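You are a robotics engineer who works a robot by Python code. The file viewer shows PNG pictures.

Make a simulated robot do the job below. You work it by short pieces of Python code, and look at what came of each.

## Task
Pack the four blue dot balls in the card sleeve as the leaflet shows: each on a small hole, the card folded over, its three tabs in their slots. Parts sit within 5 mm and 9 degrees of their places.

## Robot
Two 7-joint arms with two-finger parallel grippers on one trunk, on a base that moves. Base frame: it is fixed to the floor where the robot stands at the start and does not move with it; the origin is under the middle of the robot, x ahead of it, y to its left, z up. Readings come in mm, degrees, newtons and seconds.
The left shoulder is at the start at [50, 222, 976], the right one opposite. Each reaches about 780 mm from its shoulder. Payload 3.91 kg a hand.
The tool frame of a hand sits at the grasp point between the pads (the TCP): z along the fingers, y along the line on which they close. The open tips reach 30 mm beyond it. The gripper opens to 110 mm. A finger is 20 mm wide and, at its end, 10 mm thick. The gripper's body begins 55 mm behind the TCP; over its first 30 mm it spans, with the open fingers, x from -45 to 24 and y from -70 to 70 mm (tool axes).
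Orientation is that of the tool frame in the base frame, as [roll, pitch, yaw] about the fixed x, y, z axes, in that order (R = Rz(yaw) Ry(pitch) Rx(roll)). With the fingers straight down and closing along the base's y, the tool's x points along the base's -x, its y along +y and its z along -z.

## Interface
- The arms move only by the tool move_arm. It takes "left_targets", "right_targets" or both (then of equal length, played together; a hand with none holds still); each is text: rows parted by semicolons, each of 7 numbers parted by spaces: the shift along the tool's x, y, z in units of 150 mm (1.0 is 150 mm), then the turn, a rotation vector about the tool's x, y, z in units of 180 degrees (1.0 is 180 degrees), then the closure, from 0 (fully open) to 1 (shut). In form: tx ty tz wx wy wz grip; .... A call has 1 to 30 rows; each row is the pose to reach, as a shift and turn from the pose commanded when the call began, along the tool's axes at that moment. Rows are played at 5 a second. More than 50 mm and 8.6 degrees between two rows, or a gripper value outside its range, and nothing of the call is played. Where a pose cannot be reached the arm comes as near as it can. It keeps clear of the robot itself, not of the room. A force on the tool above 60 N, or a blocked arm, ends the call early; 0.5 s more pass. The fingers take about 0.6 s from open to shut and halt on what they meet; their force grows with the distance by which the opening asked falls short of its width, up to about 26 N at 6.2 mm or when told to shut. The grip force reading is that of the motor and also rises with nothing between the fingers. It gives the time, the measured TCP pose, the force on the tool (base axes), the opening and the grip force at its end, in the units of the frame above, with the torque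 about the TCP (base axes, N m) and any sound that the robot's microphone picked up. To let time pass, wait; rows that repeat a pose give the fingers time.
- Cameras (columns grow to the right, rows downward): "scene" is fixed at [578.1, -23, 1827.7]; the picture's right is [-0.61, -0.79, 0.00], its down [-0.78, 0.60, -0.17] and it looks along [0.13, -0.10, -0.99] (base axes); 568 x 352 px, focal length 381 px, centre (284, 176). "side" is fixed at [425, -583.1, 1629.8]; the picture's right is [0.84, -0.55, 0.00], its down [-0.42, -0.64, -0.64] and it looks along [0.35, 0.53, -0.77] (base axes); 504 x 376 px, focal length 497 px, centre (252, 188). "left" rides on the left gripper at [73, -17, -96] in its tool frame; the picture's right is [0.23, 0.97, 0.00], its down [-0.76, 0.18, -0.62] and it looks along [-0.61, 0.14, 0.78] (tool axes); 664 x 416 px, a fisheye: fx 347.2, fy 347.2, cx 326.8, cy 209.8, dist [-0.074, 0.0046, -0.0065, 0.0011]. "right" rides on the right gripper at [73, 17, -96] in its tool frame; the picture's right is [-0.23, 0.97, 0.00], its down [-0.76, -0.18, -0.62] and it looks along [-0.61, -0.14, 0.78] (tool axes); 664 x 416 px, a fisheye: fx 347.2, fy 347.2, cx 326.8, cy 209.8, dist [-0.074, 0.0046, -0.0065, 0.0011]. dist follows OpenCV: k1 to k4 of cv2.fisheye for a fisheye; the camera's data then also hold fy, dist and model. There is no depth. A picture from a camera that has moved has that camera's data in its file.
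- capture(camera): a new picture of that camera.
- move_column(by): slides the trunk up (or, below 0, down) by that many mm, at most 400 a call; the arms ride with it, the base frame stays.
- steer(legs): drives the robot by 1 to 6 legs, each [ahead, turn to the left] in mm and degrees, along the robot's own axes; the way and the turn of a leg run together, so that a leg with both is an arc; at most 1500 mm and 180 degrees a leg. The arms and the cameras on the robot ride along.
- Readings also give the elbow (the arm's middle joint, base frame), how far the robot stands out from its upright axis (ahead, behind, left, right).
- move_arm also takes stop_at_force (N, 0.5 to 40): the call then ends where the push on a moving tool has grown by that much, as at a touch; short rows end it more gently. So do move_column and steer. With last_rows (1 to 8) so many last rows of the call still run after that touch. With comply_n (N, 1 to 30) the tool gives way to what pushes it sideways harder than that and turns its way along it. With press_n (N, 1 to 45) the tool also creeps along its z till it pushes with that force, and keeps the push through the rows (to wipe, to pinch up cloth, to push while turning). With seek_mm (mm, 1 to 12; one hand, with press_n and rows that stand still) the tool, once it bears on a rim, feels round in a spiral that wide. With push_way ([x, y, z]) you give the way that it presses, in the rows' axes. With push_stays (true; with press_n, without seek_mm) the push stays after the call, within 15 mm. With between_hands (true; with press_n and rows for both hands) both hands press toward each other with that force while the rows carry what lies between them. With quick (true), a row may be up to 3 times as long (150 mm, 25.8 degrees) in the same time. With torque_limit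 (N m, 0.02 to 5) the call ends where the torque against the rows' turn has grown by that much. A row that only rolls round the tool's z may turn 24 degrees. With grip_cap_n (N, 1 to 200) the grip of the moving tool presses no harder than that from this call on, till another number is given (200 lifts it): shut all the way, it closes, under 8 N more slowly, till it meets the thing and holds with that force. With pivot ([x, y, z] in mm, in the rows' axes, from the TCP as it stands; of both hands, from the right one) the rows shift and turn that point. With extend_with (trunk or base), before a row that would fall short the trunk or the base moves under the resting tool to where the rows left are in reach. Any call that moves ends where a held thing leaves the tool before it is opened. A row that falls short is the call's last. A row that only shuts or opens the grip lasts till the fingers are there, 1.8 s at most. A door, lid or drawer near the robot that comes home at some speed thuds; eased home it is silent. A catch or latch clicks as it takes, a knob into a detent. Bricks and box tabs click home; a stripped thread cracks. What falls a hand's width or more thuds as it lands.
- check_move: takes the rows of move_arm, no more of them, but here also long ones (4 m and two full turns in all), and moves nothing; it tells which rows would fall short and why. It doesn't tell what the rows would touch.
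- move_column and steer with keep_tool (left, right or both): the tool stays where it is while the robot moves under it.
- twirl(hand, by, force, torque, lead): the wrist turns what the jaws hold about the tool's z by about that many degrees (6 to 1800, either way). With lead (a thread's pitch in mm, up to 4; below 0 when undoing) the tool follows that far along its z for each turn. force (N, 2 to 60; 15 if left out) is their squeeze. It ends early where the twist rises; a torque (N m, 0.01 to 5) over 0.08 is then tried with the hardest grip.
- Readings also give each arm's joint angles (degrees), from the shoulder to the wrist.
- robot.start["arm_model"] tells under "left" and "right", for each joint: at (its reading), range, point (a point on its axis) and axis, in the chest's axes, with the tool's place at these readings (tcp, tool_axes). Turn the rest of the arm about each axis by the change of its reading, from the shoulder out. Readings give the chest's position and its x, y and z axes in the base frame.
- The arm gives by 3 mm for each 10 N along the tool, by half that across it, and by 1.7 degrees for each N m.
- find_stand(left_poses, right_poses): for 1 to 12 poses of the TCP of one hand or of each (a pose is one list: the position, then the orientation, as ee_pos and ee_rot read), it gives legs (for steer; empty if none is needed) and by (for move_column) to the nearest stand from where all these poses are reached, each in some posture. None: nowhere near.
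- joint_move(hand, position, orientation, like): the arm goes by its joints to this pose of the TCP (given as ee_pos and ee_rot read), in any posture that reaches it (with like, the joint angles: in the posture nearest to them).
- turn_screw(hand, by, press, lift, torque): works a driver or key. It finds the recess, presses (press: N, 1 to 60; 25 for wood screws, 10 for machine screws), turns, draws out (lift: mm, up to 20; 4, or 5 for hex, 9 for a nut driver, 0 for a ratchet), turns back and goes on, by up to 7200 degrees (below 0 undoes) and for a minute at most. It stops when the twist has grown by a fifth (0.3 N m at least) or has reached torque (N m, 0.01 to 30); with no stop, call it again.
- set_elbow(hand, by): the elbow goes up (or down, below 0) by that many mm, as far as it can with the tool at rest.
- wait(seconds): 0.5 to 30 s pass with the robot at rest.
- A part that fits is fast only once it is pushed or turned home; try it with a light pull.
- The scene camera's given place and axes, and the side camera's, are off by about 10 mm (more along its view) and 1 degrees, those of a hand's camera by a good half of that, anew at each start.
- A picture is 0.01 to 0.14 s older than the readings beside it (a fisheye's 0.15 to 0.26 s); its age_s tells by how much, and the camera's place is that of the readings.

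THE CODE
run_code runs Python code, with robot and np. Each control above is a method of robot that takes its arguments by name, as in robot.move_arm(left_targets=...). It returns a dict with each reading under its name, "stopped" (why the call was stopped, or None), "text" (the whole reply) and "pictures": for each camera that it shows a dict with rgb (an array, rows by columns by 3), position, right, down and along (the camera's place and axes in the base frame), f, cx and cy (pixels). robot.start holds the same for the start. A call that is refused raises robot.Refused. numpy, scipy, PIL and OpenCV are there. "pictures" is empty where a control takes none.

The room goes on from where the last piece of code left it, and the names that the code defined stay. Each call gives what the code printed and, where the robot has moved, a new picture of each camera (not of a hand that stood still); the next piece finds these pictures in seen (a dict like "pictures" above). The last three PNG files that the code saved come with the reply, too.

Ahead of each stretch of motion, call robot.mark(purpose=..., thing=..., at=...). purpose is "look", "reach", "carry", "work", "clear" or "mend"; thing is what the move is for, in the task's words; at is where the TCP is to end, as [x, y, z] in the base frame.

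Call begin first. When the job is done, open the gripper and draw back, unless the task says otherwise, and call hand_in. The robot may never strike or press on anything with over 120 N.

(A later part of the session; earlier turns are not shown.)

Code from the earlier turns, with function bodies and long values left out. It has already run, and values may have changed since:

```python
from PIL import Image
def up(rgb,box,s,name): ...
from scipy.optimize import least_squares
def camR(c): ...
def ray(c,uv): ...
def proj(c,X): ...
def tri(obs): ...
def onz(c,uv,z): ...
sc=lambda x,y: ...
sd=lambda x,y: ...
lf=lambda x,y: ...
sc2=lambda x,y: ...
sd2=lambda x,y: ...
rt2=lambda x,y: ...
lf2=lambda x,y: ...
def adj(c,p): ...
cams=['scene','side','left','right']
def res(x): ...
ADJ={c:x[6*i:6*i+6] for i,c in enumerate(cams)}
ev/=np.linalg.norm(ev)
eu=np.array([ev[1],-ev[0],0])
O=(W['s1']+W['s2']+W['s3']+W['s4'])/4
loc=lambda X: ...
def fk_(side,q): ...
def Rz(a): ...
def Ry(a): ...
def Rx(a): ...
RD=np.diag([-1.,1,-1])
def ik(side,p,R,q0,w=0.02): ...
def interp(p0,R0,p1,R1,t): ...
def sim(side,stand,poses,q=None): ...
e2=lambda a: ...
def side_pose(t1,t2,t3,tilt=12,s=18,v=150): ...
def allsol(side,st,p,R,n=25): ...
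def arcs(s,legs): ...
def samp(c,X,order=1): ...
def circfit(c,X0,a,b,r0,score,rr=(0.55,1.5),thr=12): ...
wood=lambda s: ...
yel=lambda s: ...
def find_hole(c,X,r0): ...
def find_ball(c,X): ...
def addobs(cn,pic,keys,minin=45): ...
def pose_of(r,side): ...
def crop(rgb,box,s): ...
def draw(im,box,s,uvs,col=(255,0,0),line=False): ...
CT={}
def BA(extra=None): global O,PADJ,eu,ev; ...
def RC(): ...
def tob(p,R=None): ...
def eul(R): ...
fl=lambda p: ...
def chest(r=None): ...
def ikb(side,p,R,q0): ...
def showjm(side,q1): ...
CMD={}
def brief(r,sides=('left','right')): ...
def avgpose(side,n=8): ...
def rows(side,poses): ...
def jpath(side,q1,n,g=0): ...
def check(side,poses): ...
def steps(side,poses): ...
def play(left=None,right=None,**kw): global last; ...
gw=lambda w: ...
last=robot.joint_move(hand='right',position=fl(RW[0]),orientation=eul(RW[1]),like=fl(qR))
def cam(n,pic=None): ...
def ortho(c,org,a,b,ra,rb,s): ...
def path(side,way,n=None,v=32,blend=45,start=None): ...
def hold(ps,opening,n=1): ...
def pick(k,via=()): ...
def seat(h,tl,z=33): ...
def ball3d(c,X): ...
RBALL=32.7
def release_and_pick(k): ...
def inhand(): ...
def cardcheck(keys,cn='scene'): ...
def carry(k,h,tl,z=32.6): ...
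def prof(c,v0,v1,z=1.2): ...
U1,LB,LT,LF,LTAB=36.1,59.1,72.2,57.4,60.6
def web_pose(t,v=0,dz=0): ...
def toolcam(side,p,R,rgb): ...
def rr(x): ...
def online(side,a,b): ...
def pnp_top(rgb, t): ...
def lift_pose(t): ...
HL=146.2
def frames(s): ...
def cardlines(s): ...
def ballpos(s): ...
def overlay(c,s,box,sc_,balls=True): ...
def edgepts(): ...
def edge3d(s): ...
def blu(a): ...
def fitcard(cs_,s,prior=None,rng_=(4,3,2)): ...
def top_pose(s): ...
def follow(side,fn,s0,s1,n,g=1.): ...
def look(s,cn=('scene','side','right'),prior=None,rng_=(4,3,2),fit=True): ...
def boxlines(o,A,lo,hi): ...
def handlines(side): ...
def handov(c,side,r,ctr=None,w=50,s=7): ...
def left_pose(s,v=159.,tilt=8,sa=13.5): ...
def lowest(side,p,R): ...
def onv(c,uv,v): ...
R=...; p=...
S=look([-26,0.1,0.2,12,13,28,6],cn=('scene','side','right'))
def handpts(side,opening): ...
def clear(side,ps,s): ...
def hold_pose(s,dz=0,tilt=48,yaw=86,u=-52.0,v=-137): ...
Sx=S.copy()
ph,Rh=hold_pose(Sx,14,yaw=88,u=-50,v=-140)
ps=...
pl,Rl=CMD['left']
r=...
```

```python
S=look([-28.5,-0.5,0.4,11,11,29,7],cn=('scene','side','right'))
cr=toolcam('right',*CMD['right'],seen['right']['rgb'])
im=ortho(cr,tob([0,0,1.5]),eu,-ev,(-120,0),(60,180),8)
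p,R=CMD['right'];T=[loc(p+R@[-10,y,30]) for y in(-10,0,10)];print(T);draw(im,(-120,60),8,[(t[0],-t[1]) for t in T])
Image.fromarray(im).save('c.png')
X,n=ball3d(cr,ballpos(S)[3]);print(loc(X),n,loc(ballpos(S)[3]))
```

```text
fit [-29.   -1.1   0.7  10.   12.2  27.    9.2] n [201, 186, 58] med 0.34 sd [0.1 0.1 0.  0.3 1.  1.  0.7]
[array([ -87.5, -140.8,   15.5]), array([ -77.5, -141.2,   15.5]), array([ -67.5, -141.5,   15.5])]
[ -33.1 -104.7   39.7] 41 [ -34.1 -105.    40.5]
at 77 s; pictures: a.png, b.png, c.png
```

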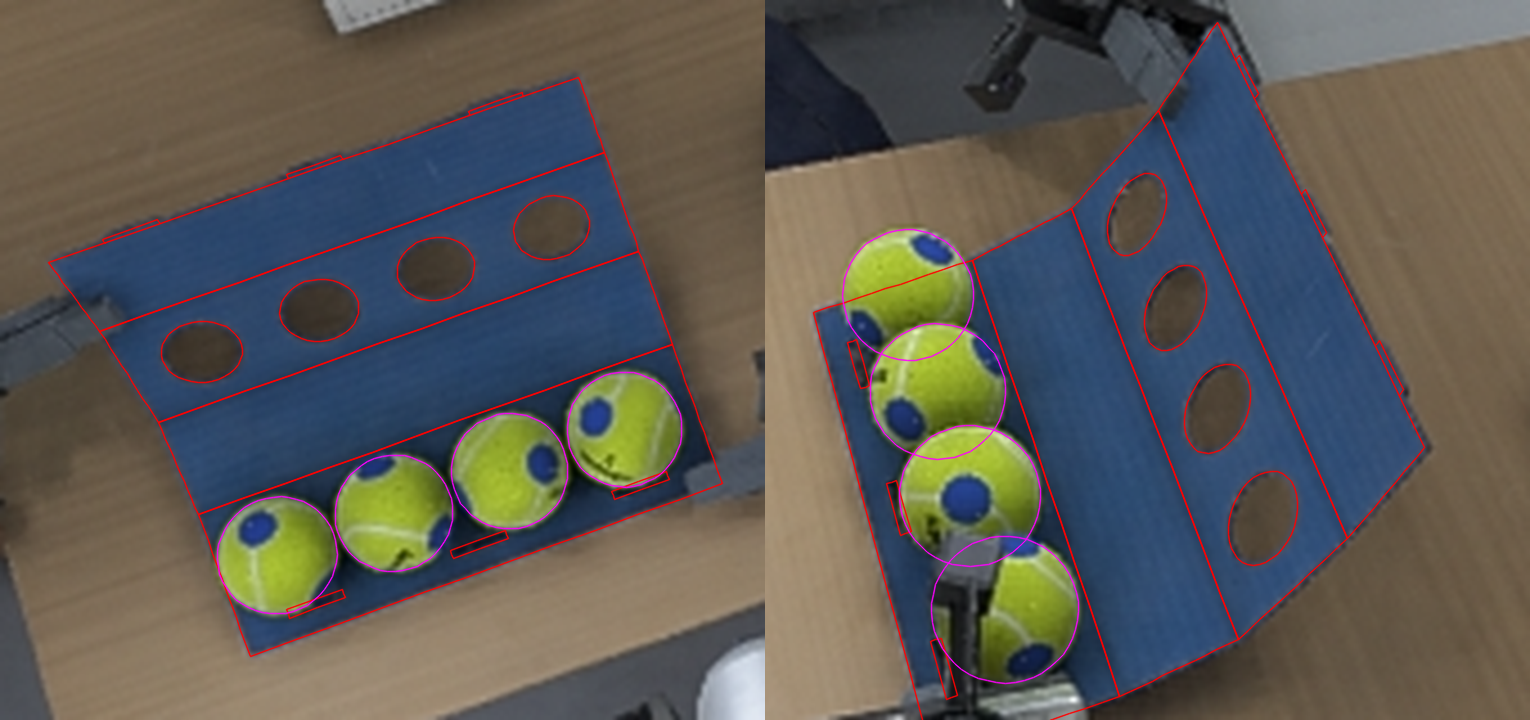

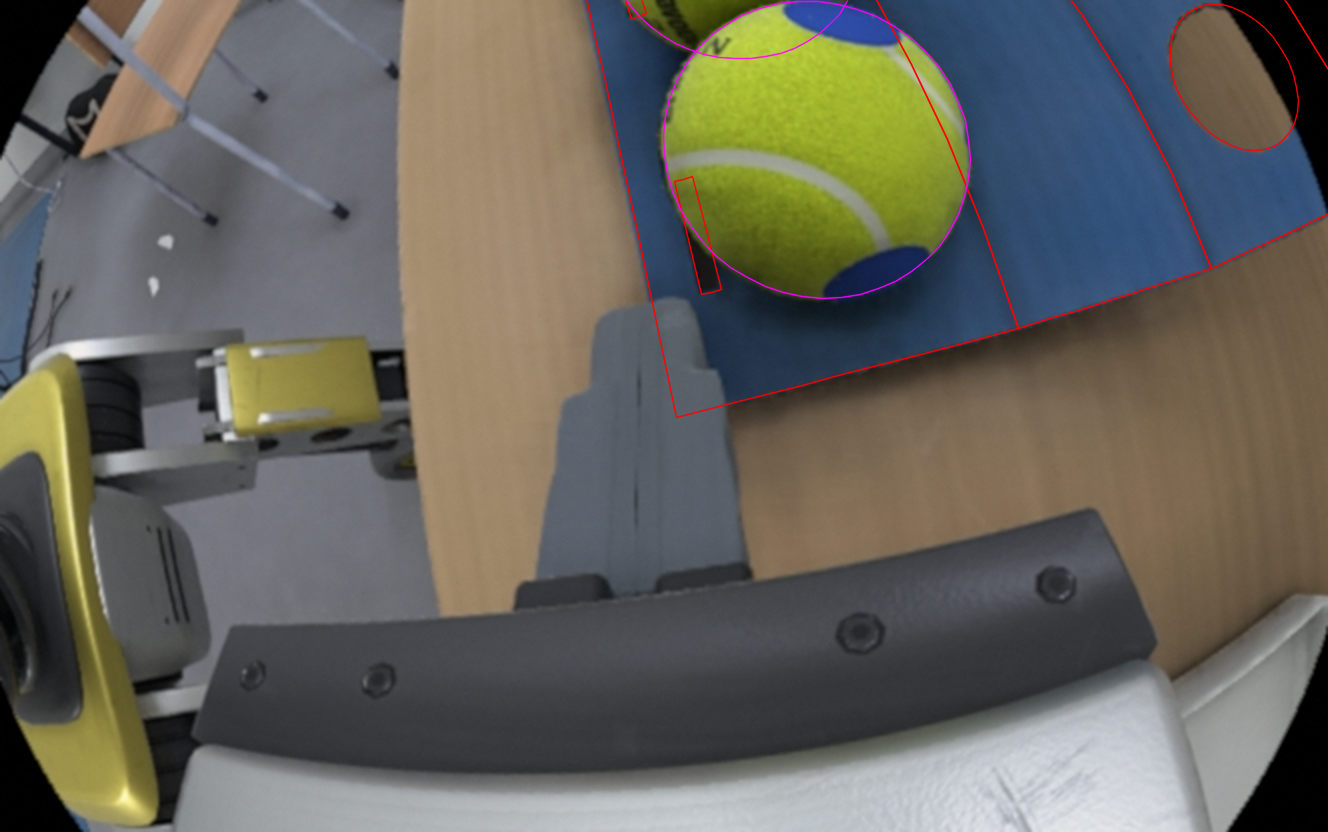

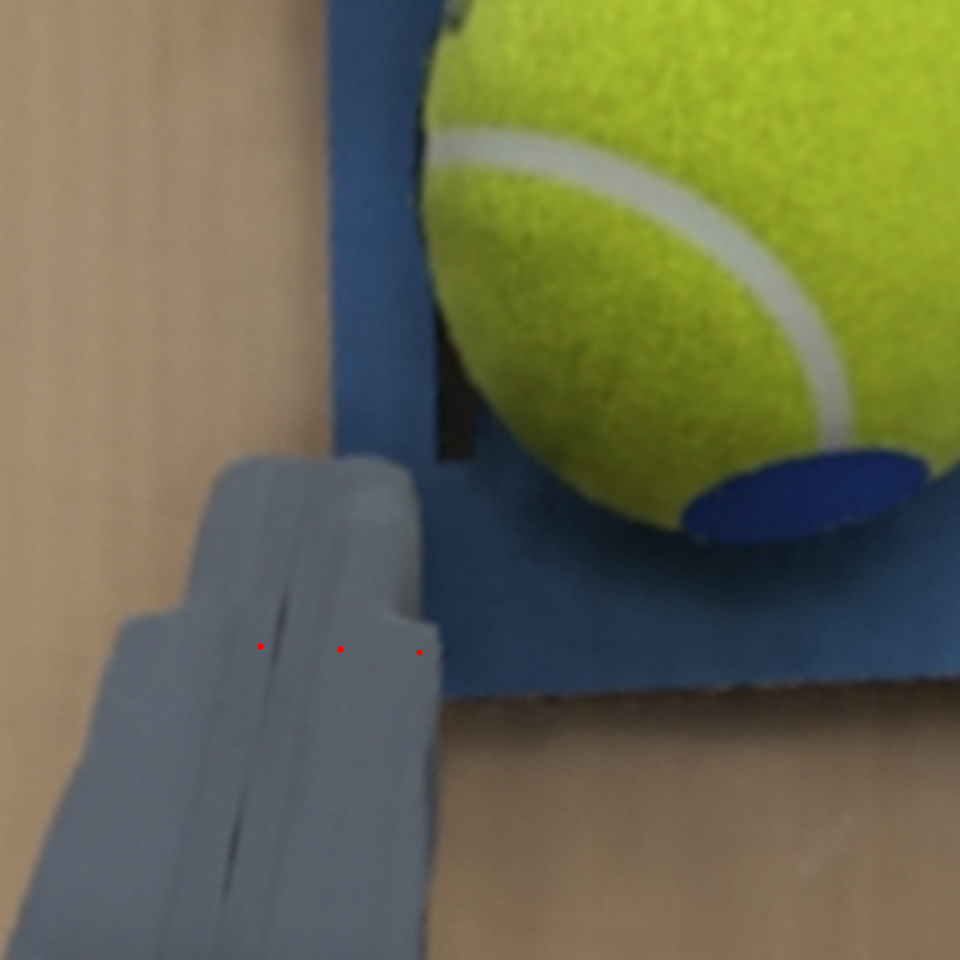

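```python
p,R=CMD['right'];q=loc(p);Rl=RC().T@R
robot.mark(purpose='work',thing='card sleeve, hold the base down',at=fl(tob(q+[9,1,-12])))
a=(tob(q+[9,1,-6]),R);b=(tob(q+[9,1,-15]),R)
ps=[(tob(q+[5,.5,-2]),R,1.),(*a,1.)]+[(*interp(*a,*b,t),1.) for t in np.linspace(0,1,6)[1:]]
print(clear('right',ps,S)[:,0])
r=play(right=ps,stop_at_force=3)
if r['stopped']:online('right',a,b)
p,R=CMD['right']
r=play(right=[(p,R,1.)]*4,press_n=12,push_way=fl(R.T@[0,0,-1]),push_stays=True)
```

```text
[5.3 3.7 4.5 5.4 6.4 7.4 8.5]
t 78.9 stopped stopped in row 7 (right hand): the force on the tool changed by as much as was asked; the commanded pose now lies on the row's line, as far along as the tool got
right [ -69.  -156.6   33.3]  err [ 0.  -0.9  5.3] [ 0.2 -0.1 -0.1] F [-0.7  0.5  1.9] T [0.02, 0.02, 0.01] open 0.0 gf 0.2 q [ 117.   43. -140.  136. -132.    8.   38.] elb [ -79. -533.  328.]
  >> right joints allow a turn about the tool's z of: [170.0, -240.0]
  >> stopped in row 7 (right hand): the force on the tool changed by as much as was asked; the commanded pose now lies on the row's line, as far along as the tool got
t 80.0 stopped None
right [ -68.7 -156.2   32.4]  err [ 0.4 -0.4 -0.9] [ 0.6 -0.5 -0. ] F [ 0.7 -2.  10.8] T [0.08, -0.07, -0.03] open 0.0 gf 0.7 q [ 116.   44. -139.  136. -133.    9.   37.] elb [ -77. -539.  320.]
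  >> right joints allow a turn about the tool's z of: [170.0, -240.0]
at 80 s; pictures: scene, right, side
```

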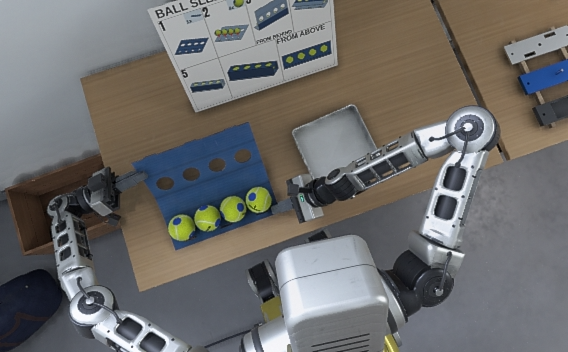

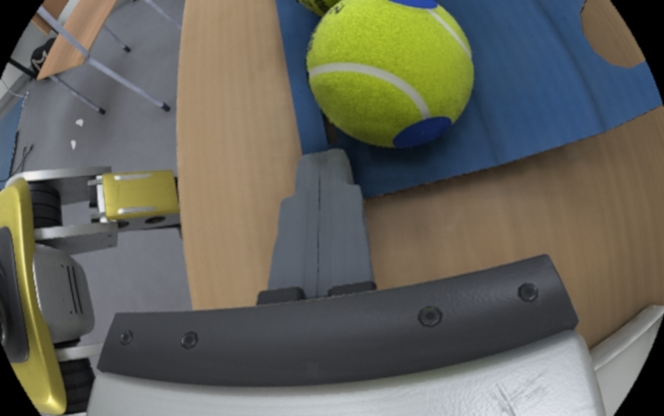

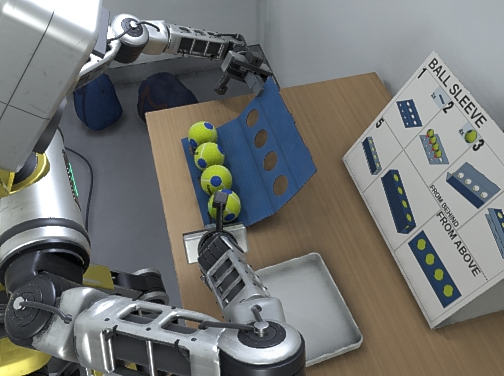

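```python
S=fitcard([cam('scene'),cam('side'),cam('right')],S)
Sa=S.copy();Sa[6]=56.7-Sa[3:6].sum()
o,Rf,_=frames(Sa)[3];g=Rf.T@(loc(CMD['left'][0])+[0.9,0,0]-o);print('grip in flap',g)
VG=g[1]
def lp(s):
    p,R=left_pose(s,VG,8,14.8);return p-0.9*eu,R
B=[S[0],S[1],0.55]
Sb=B+[0,48,27,13]
ps=follow('left',lp,Sa,Sb,14)
print(steps('left',ps).max(0),clear('left',ps,S)[:,-1])
robot.mark(purpose='work',thing='card sleeve, fold the back up',at=fl(lp(B+[0,88,27,15])[0]))
r=play(left=ps);brief(r,['right'])
```

```text
fit [-28.5  -1.1   0.6   7.7  17.   25.6   8.4] n [200, 185, 54] med 0.34 sd [0.1 0.1 0.  0.3 0.9 1.  0.7]
grip in flap [ 13.4 159.3   0.1]
[4.5 2.5] [15.7 15.5 15.4 15.3 15.2 15.2 15.3 15.4 15.6 15.8 16.1 16.5 16.8 17. ]
t 83.3 stopped None
left [ 66.2 157.5 131. ]  err [ 2.2 -1.6  2.6] [ 0.5 -0.   0.3] F [-0.3  0.  -1.1] T [0.32, 0.11, -0.16] open 1.9 gf 26.1 q [  87.   52. -116.   60.   20.   94.   68.] elb [-204.  319.  220.]
  >> left joints allow a turn about the tool's z of: [260.0, -110.0]
t 83.3 stopped None
right [ -69.2 -155.4   31.2]  err [-0.2  0.3 -2.1] [ 0.8 -0.3  0.2] F [-0.7  0.1 11. ] T [0.17, 0.0, 0.02] open 0.0 gf 0.1 q [ 116.   44. -139.  136. -133.    9.   37.] elb [ -76. -539.  320.]
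  >> left joints allow a turn about the tool's z of: [260.0, -110.0]
at 83 s; pictures: scene, left, side
```

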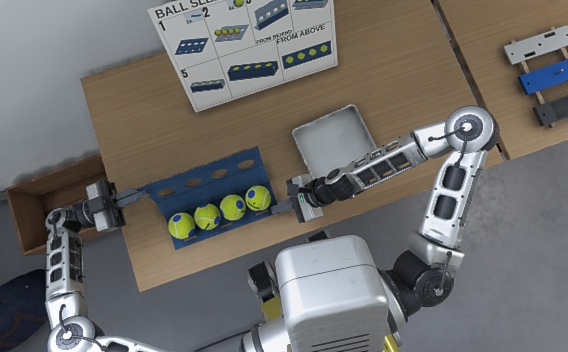

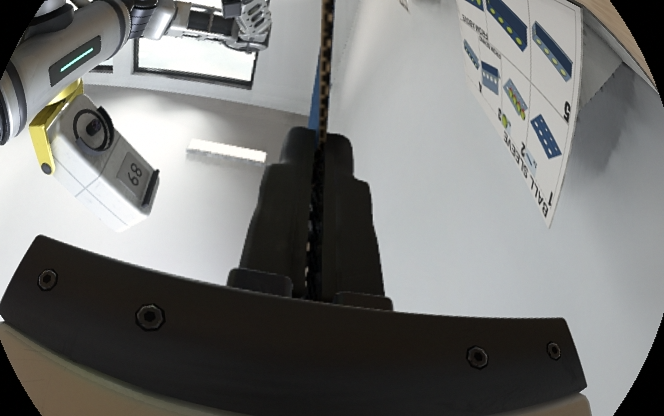

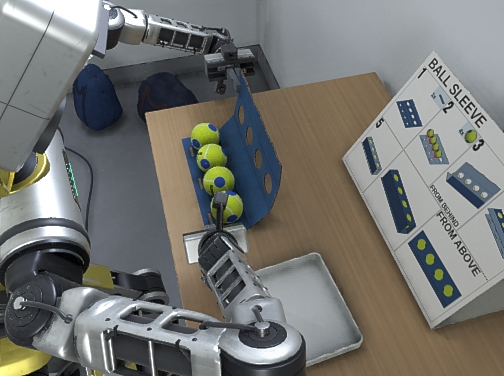

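```python
def fresh():
    for n in cams: seen[n]=robot.capture(camera=n)['pictures'][n]
fresh();S=look(Sb)
```

```text
fit [-27.7  -0.6   0.3   0.4  48.   26.4  16.1] n [186, 152, 54] med 0.56 sd [0.1 0.1 0.  0.3 0.6 0.8 0.7]
at 83 s; pictures: a.png, b.png
```

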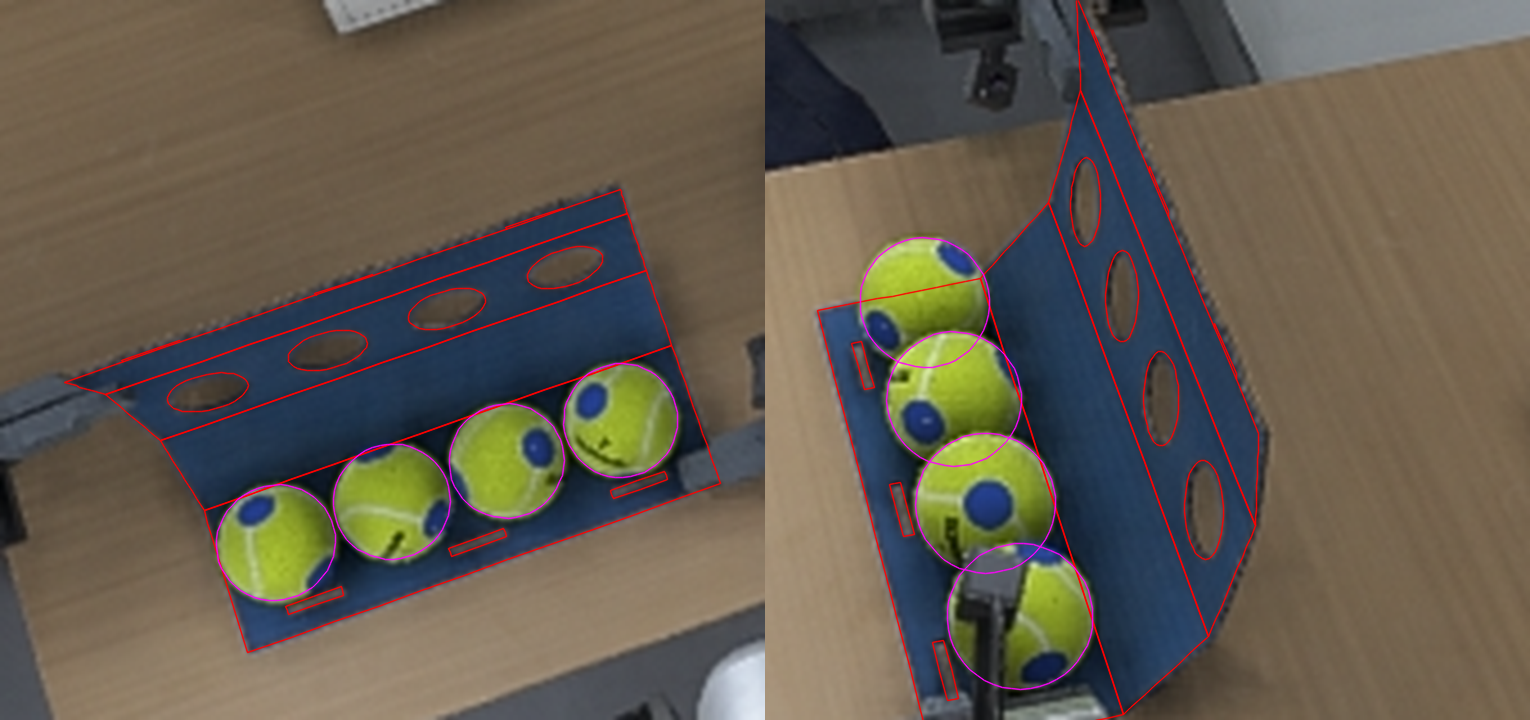

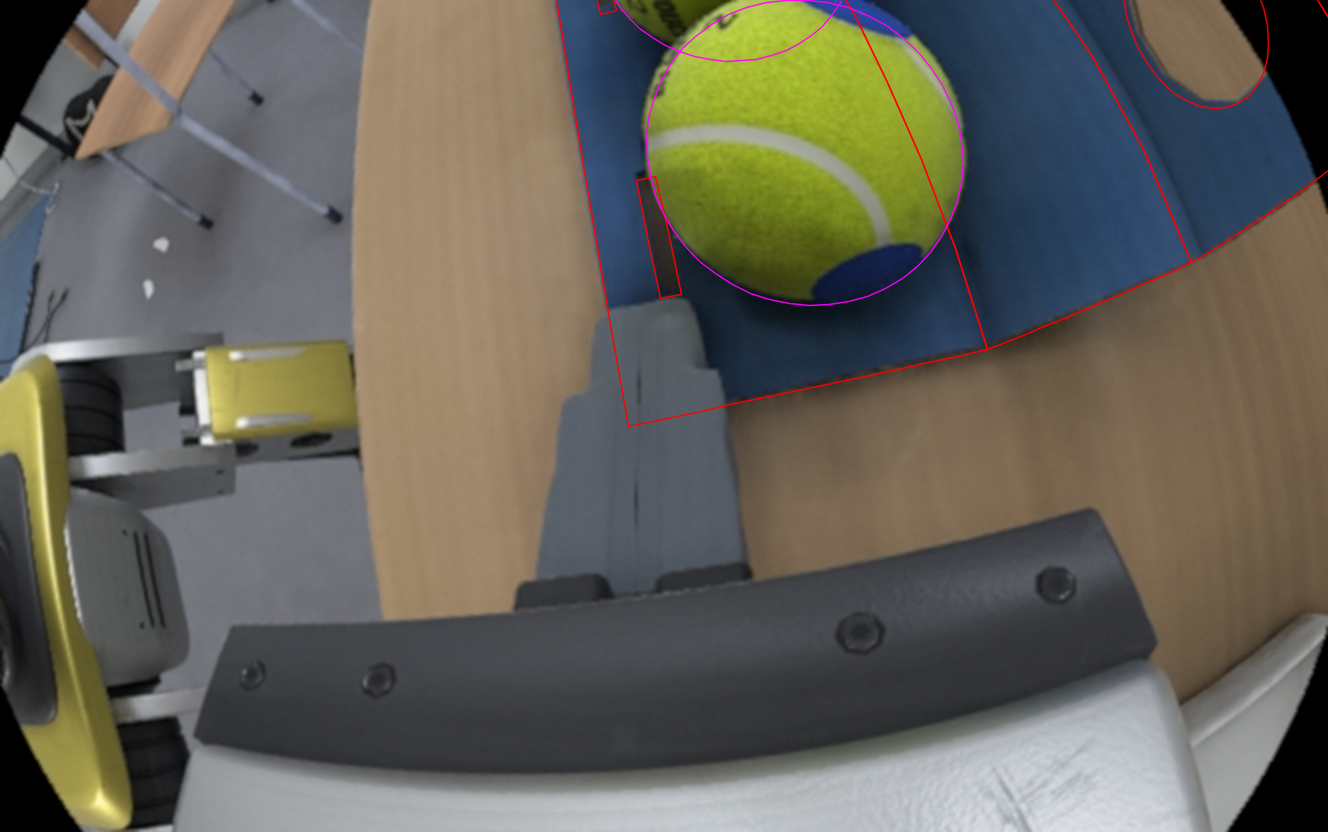

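```python
def lp(s):
    p,R=left_pose(s,VG,8,14.8);return p+RC()@[-1.2,0.3,-1.0],R
B=[-27.9,-0.8,0.45]
Sc=B+[0,88,29,16]
ps=follow('left',lp,Sb,Sc,13)
print(steps('left',ps).max(0),clear('left',ps,S)[:,[0,-1]].min(0))
r=play(left=ps);brief(r,['right'])
fresh();S=look(Sc)
```

```text
[8.7 3.9] [60.9 18. ]
t 86.4 stopped None
left [-33.7 158.5 135. ]  err [ 1.3 -0.3  1.8] [0.1 0.1 0.1] F [ 0.4 -0.2 -0.2] T [0.23, 0.13, 0.14] open 2.1 gf 26.1 q [  86.   69. -109.   84.    7.   90.   24.] elb [-282.  358.  226.]
  >> left joints allow a turn about the tool's z of: [210.0, -160.0]
t 86.4 stopped None
right [ -69.  -154.8   31. ]  err [ 0.1  0.9 -2.3] [ 0.9 -0.4  0.1] F [ 0.7  0.1 12. ] T [0.16, -0.02, -0.02] open 0.0 gf 0.1 q [ 114.   44. -138.  136. -133.    9.   37.] elb [ -73. -536.  320.]
  >> left joints allow a turn about the tool's z of: [210.0, -160.0]
fit [-27.7  -1.3   0.4   0.7  90.3  24.   17.1] n [111, 75, 39] med 0.36 sd [0.1 0.1 0.1 0.5 0.4 0.9 1. ]
at 86 s; pictures: scene, left, side, a.png, b.png
```

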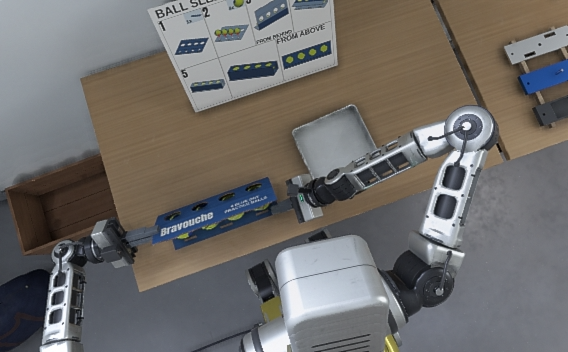

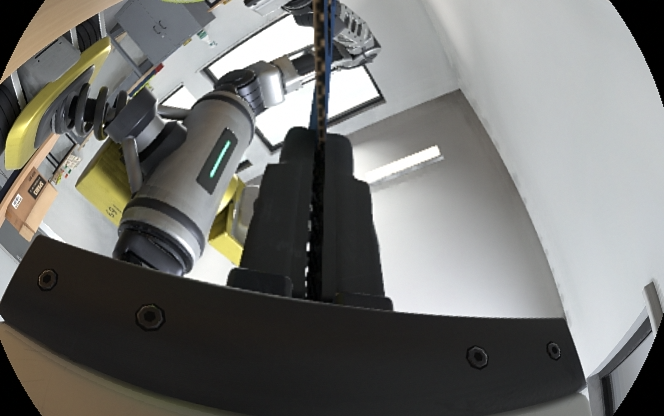

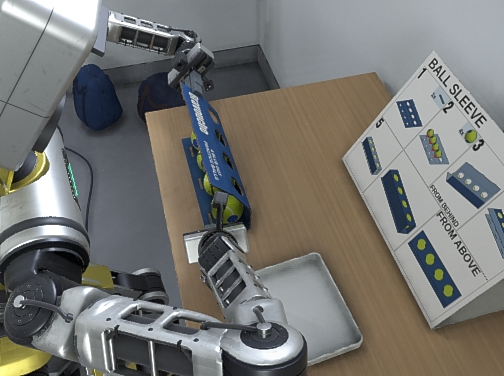

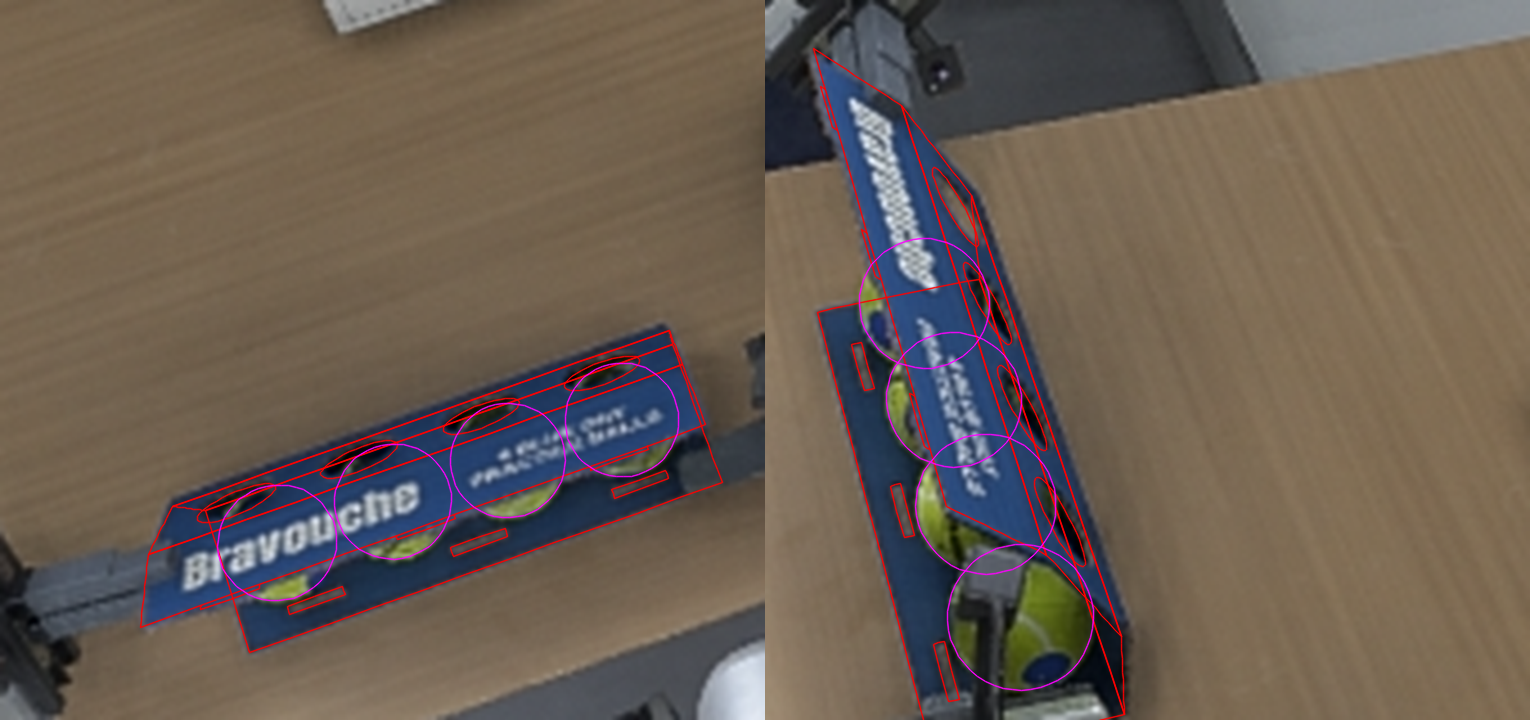

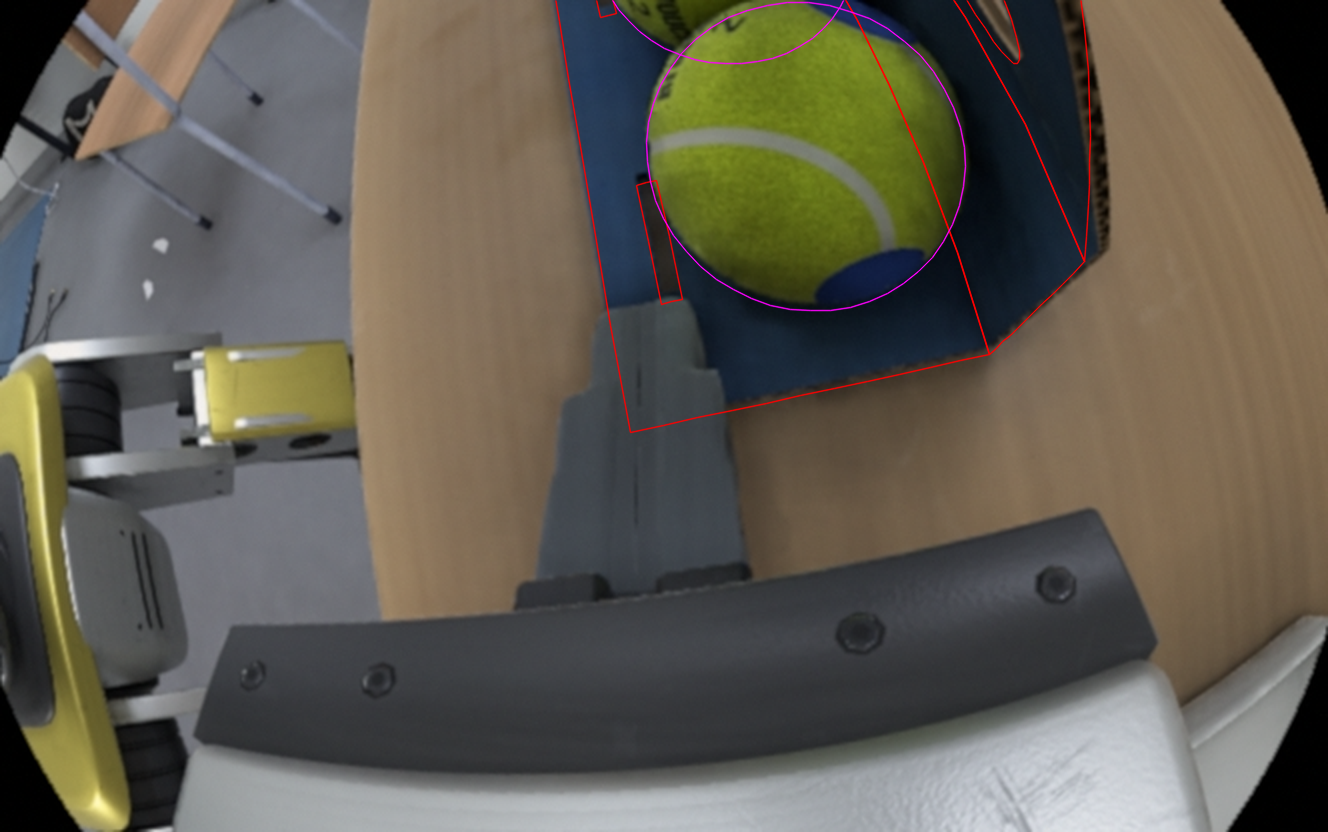

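```python
from scipy.interpolate import PchipInterpolator
def spath(states,n):
    st=np.array(states,float);d=np.r_[0,np.cumsum(np.abs(np.diff(st[:,3:],axis=0)).sum(1))];f=PchipInterpolator(d,st)
    w=np.minimum(1,np.minimum(np.arange(n)+.8,n-np.arange(n)-.2)/2)
    return [f(min(t,1)*d[-1]) for t in np.cumsum(w)/w.sum()]
Sd=B+[0,88.5,72,62]
ss=spath([Sc,B+[0,88.5,62,32],Sd],20)
ps=[(*lp(s),1.) for s in ss];pr=pose_of(last,'right')
cl_=np.array([[*clear('left',[p],s)[0,[0,-1]],clear('right',[(*pr,1.)],s)[0,4]] for p,s in zip(ps,ss)]);print(cl_.min(0),steps('left',ps).max(0))
r=check('left',ps+[(*lp(B+[0,90,90,90]),1.)])
if cl_.min()>6 and 'every row' in r['text']:
    robot.mark(purpose='work',thing='card sleeve, fold the top over the balls',at=fl(ps[-1][0]))
    r=play(left=ps);brief(r,['right'])
    fresh();S=look(Sd,cn=('scene','side','right','left'))
```

```text
[21.6 24.1 10.5] [6.5 5.1]
every row is in reach
t 90.8 stopped None
left [-69.8 157.9  74.5]  err [ 1.9 -0.6  2.3] [ 0.1 -0.1 -0.4] F [-0.3 -2.8 -0.8] T [0.1, 0.14, -0.19] open 2.1 gf 26.0 q [ 75.  75. -99.  90.  -8.  86. -66.] elb [-313.  365.  210.]
  >> left joints allow a turn about the tool's z of: [110.0, -250.0]
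t 90.8 stopped None
right [ -69.  -154.9   31. ]  err [ 0.1  0.8 -2.3] [ 0.9 -0.4  0.1] F [ 0.5  0.2 11.4] T [0.17, -0.02, -0.02] open 0.0 gf 0.0 q [ 116.   44. -139.  136. -133.    9.   37.] elb [ -75. -535.  319.]
  >> left joints allow a turn about the tool's z of: [110.0, -250.0]
fit [-31.4  -2.1  -0.1   0.2  86.7  75.2  59.4] n [141, 108, 19, 10] med 0.38 sd [0.7 0.1 0.1 0.3 0.9 1.  0.5]
at 91 s; pictures: scene, left, side, a.png, b.png, c.png
```

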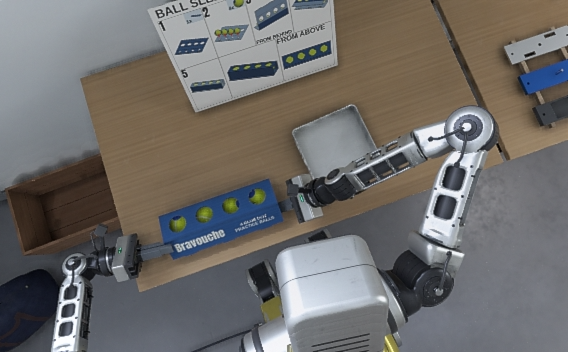

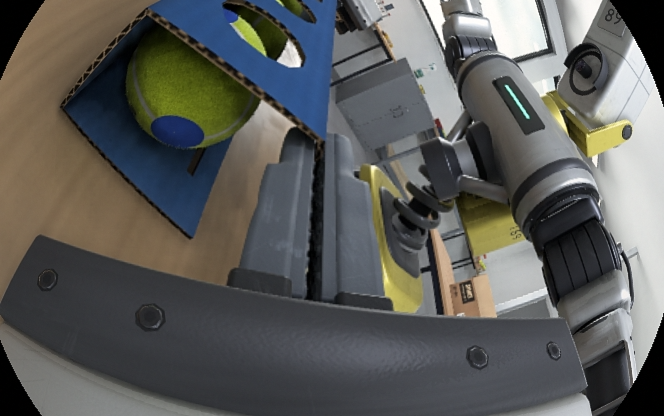

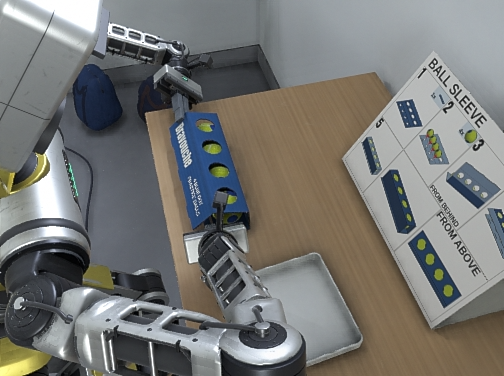

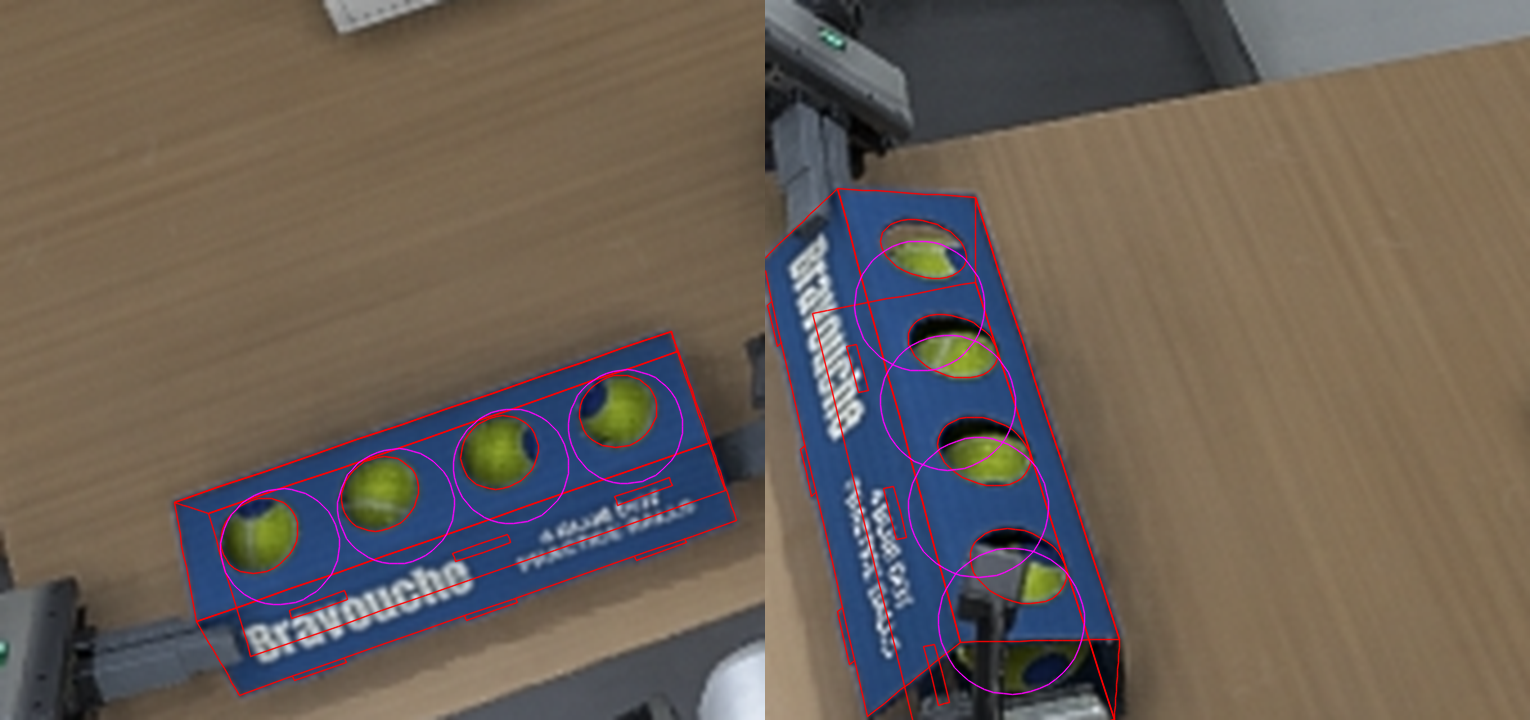

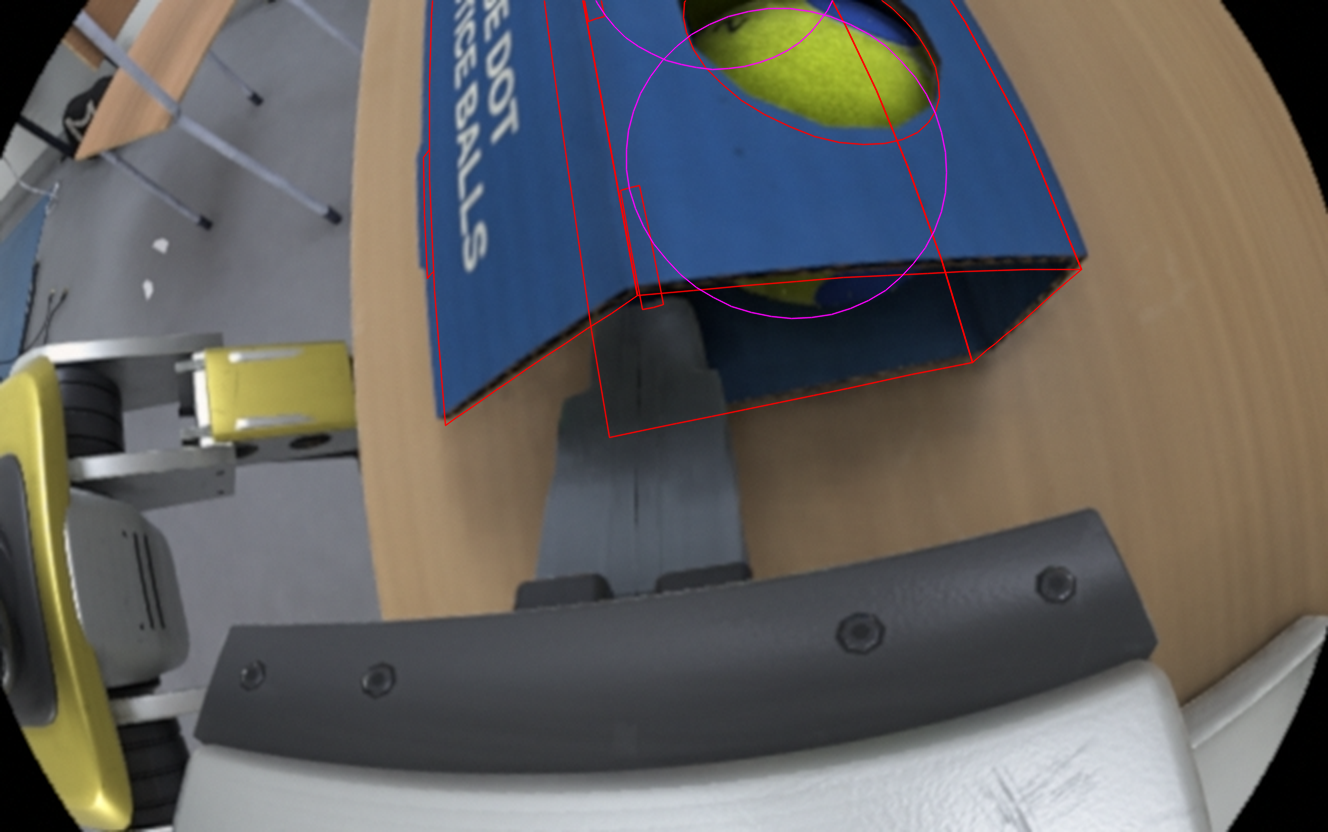

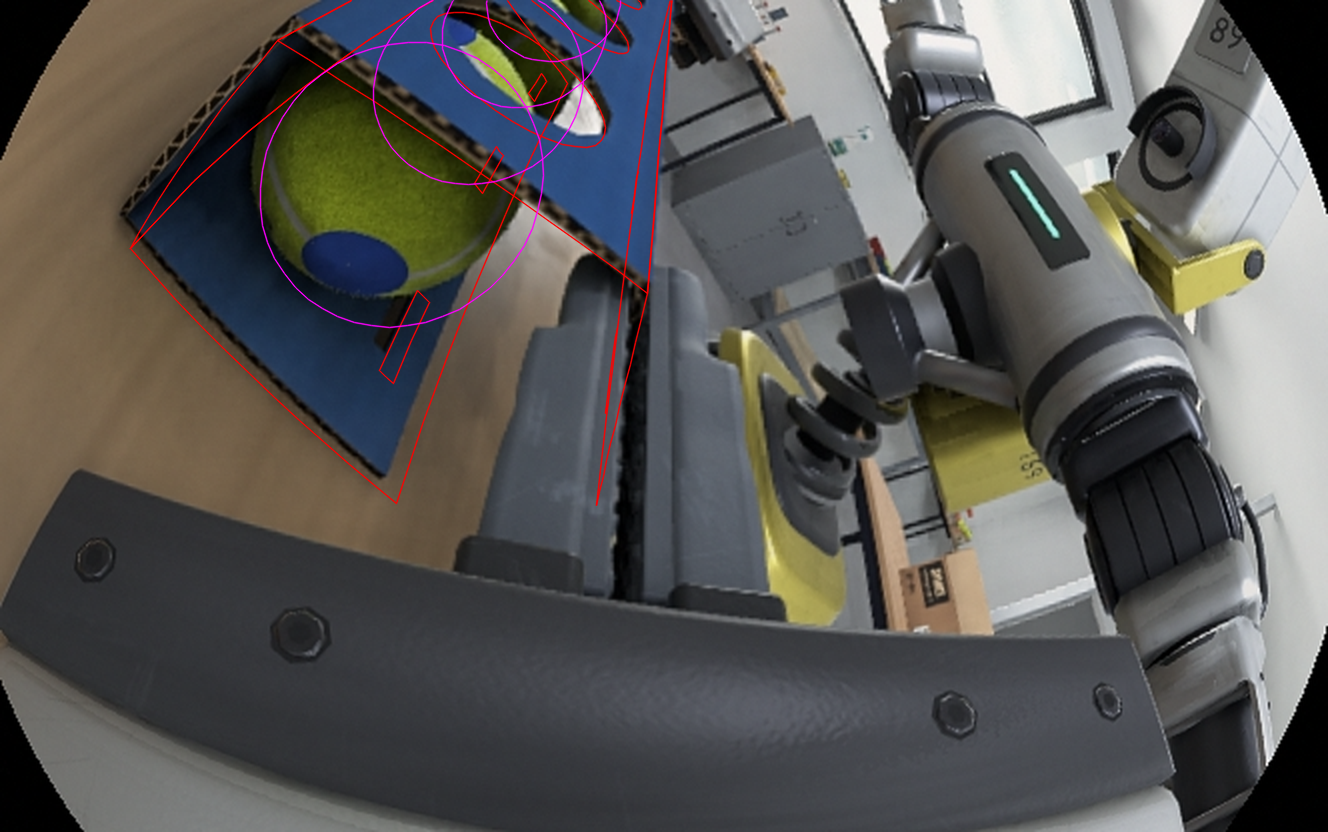

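```python
def endview(side,s,dv=0,c=None,sc_=7):
    c=c or cam(side);sg=1 if side=='left' else -1
    Rb=RC()@Rz(s[2]);org=tob([s[0],s[1],0])+Rb@[0,sg*HL+dv,0]
    im=ortho(c,org,Rb[:,0],np.array([0,0,-1.]),(-90,50),(-95,12),sc_)
    fr=frames([0,0,0,*s[3:]]);pts=[f[0] for f in fr]+[fr[3][0]+fr[3][1]@[LF,0,0]]
    im=(255*(im/255.)**.65).astype(np.uint8)
    draw(im,(-90,-95),sc_,[(p[0],-p[2]) for p in pts],line=True);return im
Image.fromarray(endview('left',Sd,-1.5)).save('a.png');Image.fromarray(endview('right',Sd,0.5)).save('b.png')
```

```text
at 91 s; pictures: a.png, b.png
```

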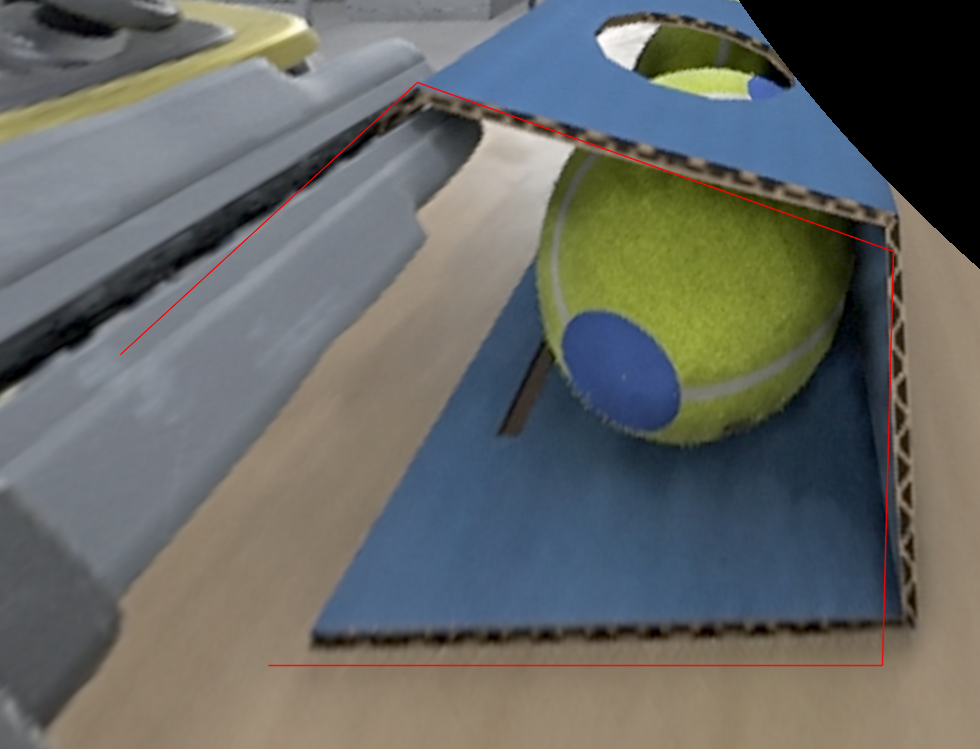

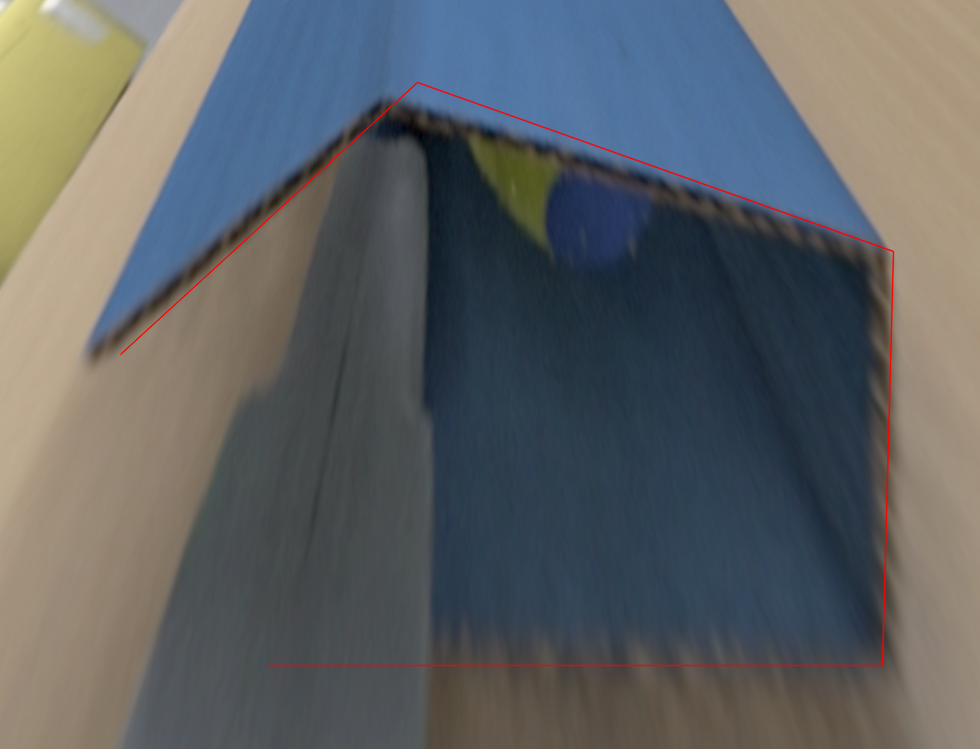

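```python
S=fitcard([cam('scene'),cam('side')],[-26.7,-1.5,0,0,91,74,57],prior=lambda s:np.repeat([(s[0]+140*np.radians(s[2])+26.7)/1.,s[3]/1.],25))
def endfit(side,pts,s,c,idx):
    # pts: picture points of the section's corners; fit the camera's shift and the angles
    sg=1 if side=='left' else -1
    def model(x):
        ss=[s[0],s[1],s[2],*x[3:7]];fr=frames(ss)
        Q=[f[0]+f[1]@[0,sg*HL,0] for f in fr]+[fr[3][0]+fr[3][1]@[LF,sg*HL,0]]
        return np.array([tob(Q[i]+x[:3]) for i in idx])
    x0=np.r_[0,0,0,s[3:7]]
    f=least_squares(lambda x:np.r_[(proj(c,model(x))-pts).ravel(),(x-x0)/30],x0);print(side,'shift',f.x[:3],'angles',f.x[3:],'res',f.fun[:-7]);return f.x
def fromend(side,s,dv,px,c,sc_=7):
    sg=1 if side=='left' else -1
    Rb=RC()@Rz(s[2]);org=tob([s[0],s[1],0])+Rb@[0,sg*HL+dv,0]
    return proj(c,np.array([org+Rb[:,0]*(x/sc_-90)+np.array([0,0,95-y/sc_]) for x,y in px]))
cl=cam('left');uvL=fromend('left',Sd,-1.5,[(312,641),(909,625),(893,218),(422,98)],cl)
endfit('left',uvL,S,cl,[0,1,2,3]);endfit('left',uvL,S,toolcam('left',*pose_of(last,'left'),None),[0,1,2,3])
cr=cam('right');uvR=fromend('right',Sd,.5,[(883,655),(878,260),(385,106),(88,359)],cr)
endfit('right',uvR,S,cr,[1,2,3,4]);endfit('right',uvR,S,toolcam('right',*pose_of(last,'right'),None),[1,2,3,4])
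o,d=ray(adj(CT['left'],ADJ['left']),uvL[3]);print(o,d)
p,R=pose_of(last,'left');o,Rf,_=frames(S)[3];print('tcp in flap',Rf.T@(loc(p)-o))
```

```text
fit [-26.5  -2.   -0.1   0.1  91.6  70.8  59.4] n [142, 109] med 0.33 sd [0.3 0.1 0.1 0.2 0.4 0.6 0.5]
left shift [ 1.4 -3.3  0.3] angles [ 1.4 90.4 73.4 59.4] res [ 0.   0.1  1.  -1.  -1.1  0.1  0.3  0.4]
left shift [ 1.1 -1.2  2.2] angles [ 1.2 90.4 73.4 59.4] res [ 0.   0.1  1.1 -1.  -1.2  0.1  0.4  0.5]
right shift [0.5 1.7 0. ] angles [ 0.2 91.8 72.5 56.4] res [ 0.2  1.1 -0.1 -0.6  0.   0.2  0.  -0.4]
right shift [0.6 1.1 0.1] angles [ 0.3 91.7 72.1 56.8] res [ 0.2  0.9 -0.2 -0.6  0.1  0.1  0.  -0.1]
[ 65.1  -9.8 -86.6] [-0.5  0.1  0.9]
tcp in flap [ 11.  159.7  -1.4]
at 91 s; pictures: none, as the robot has not moved
```

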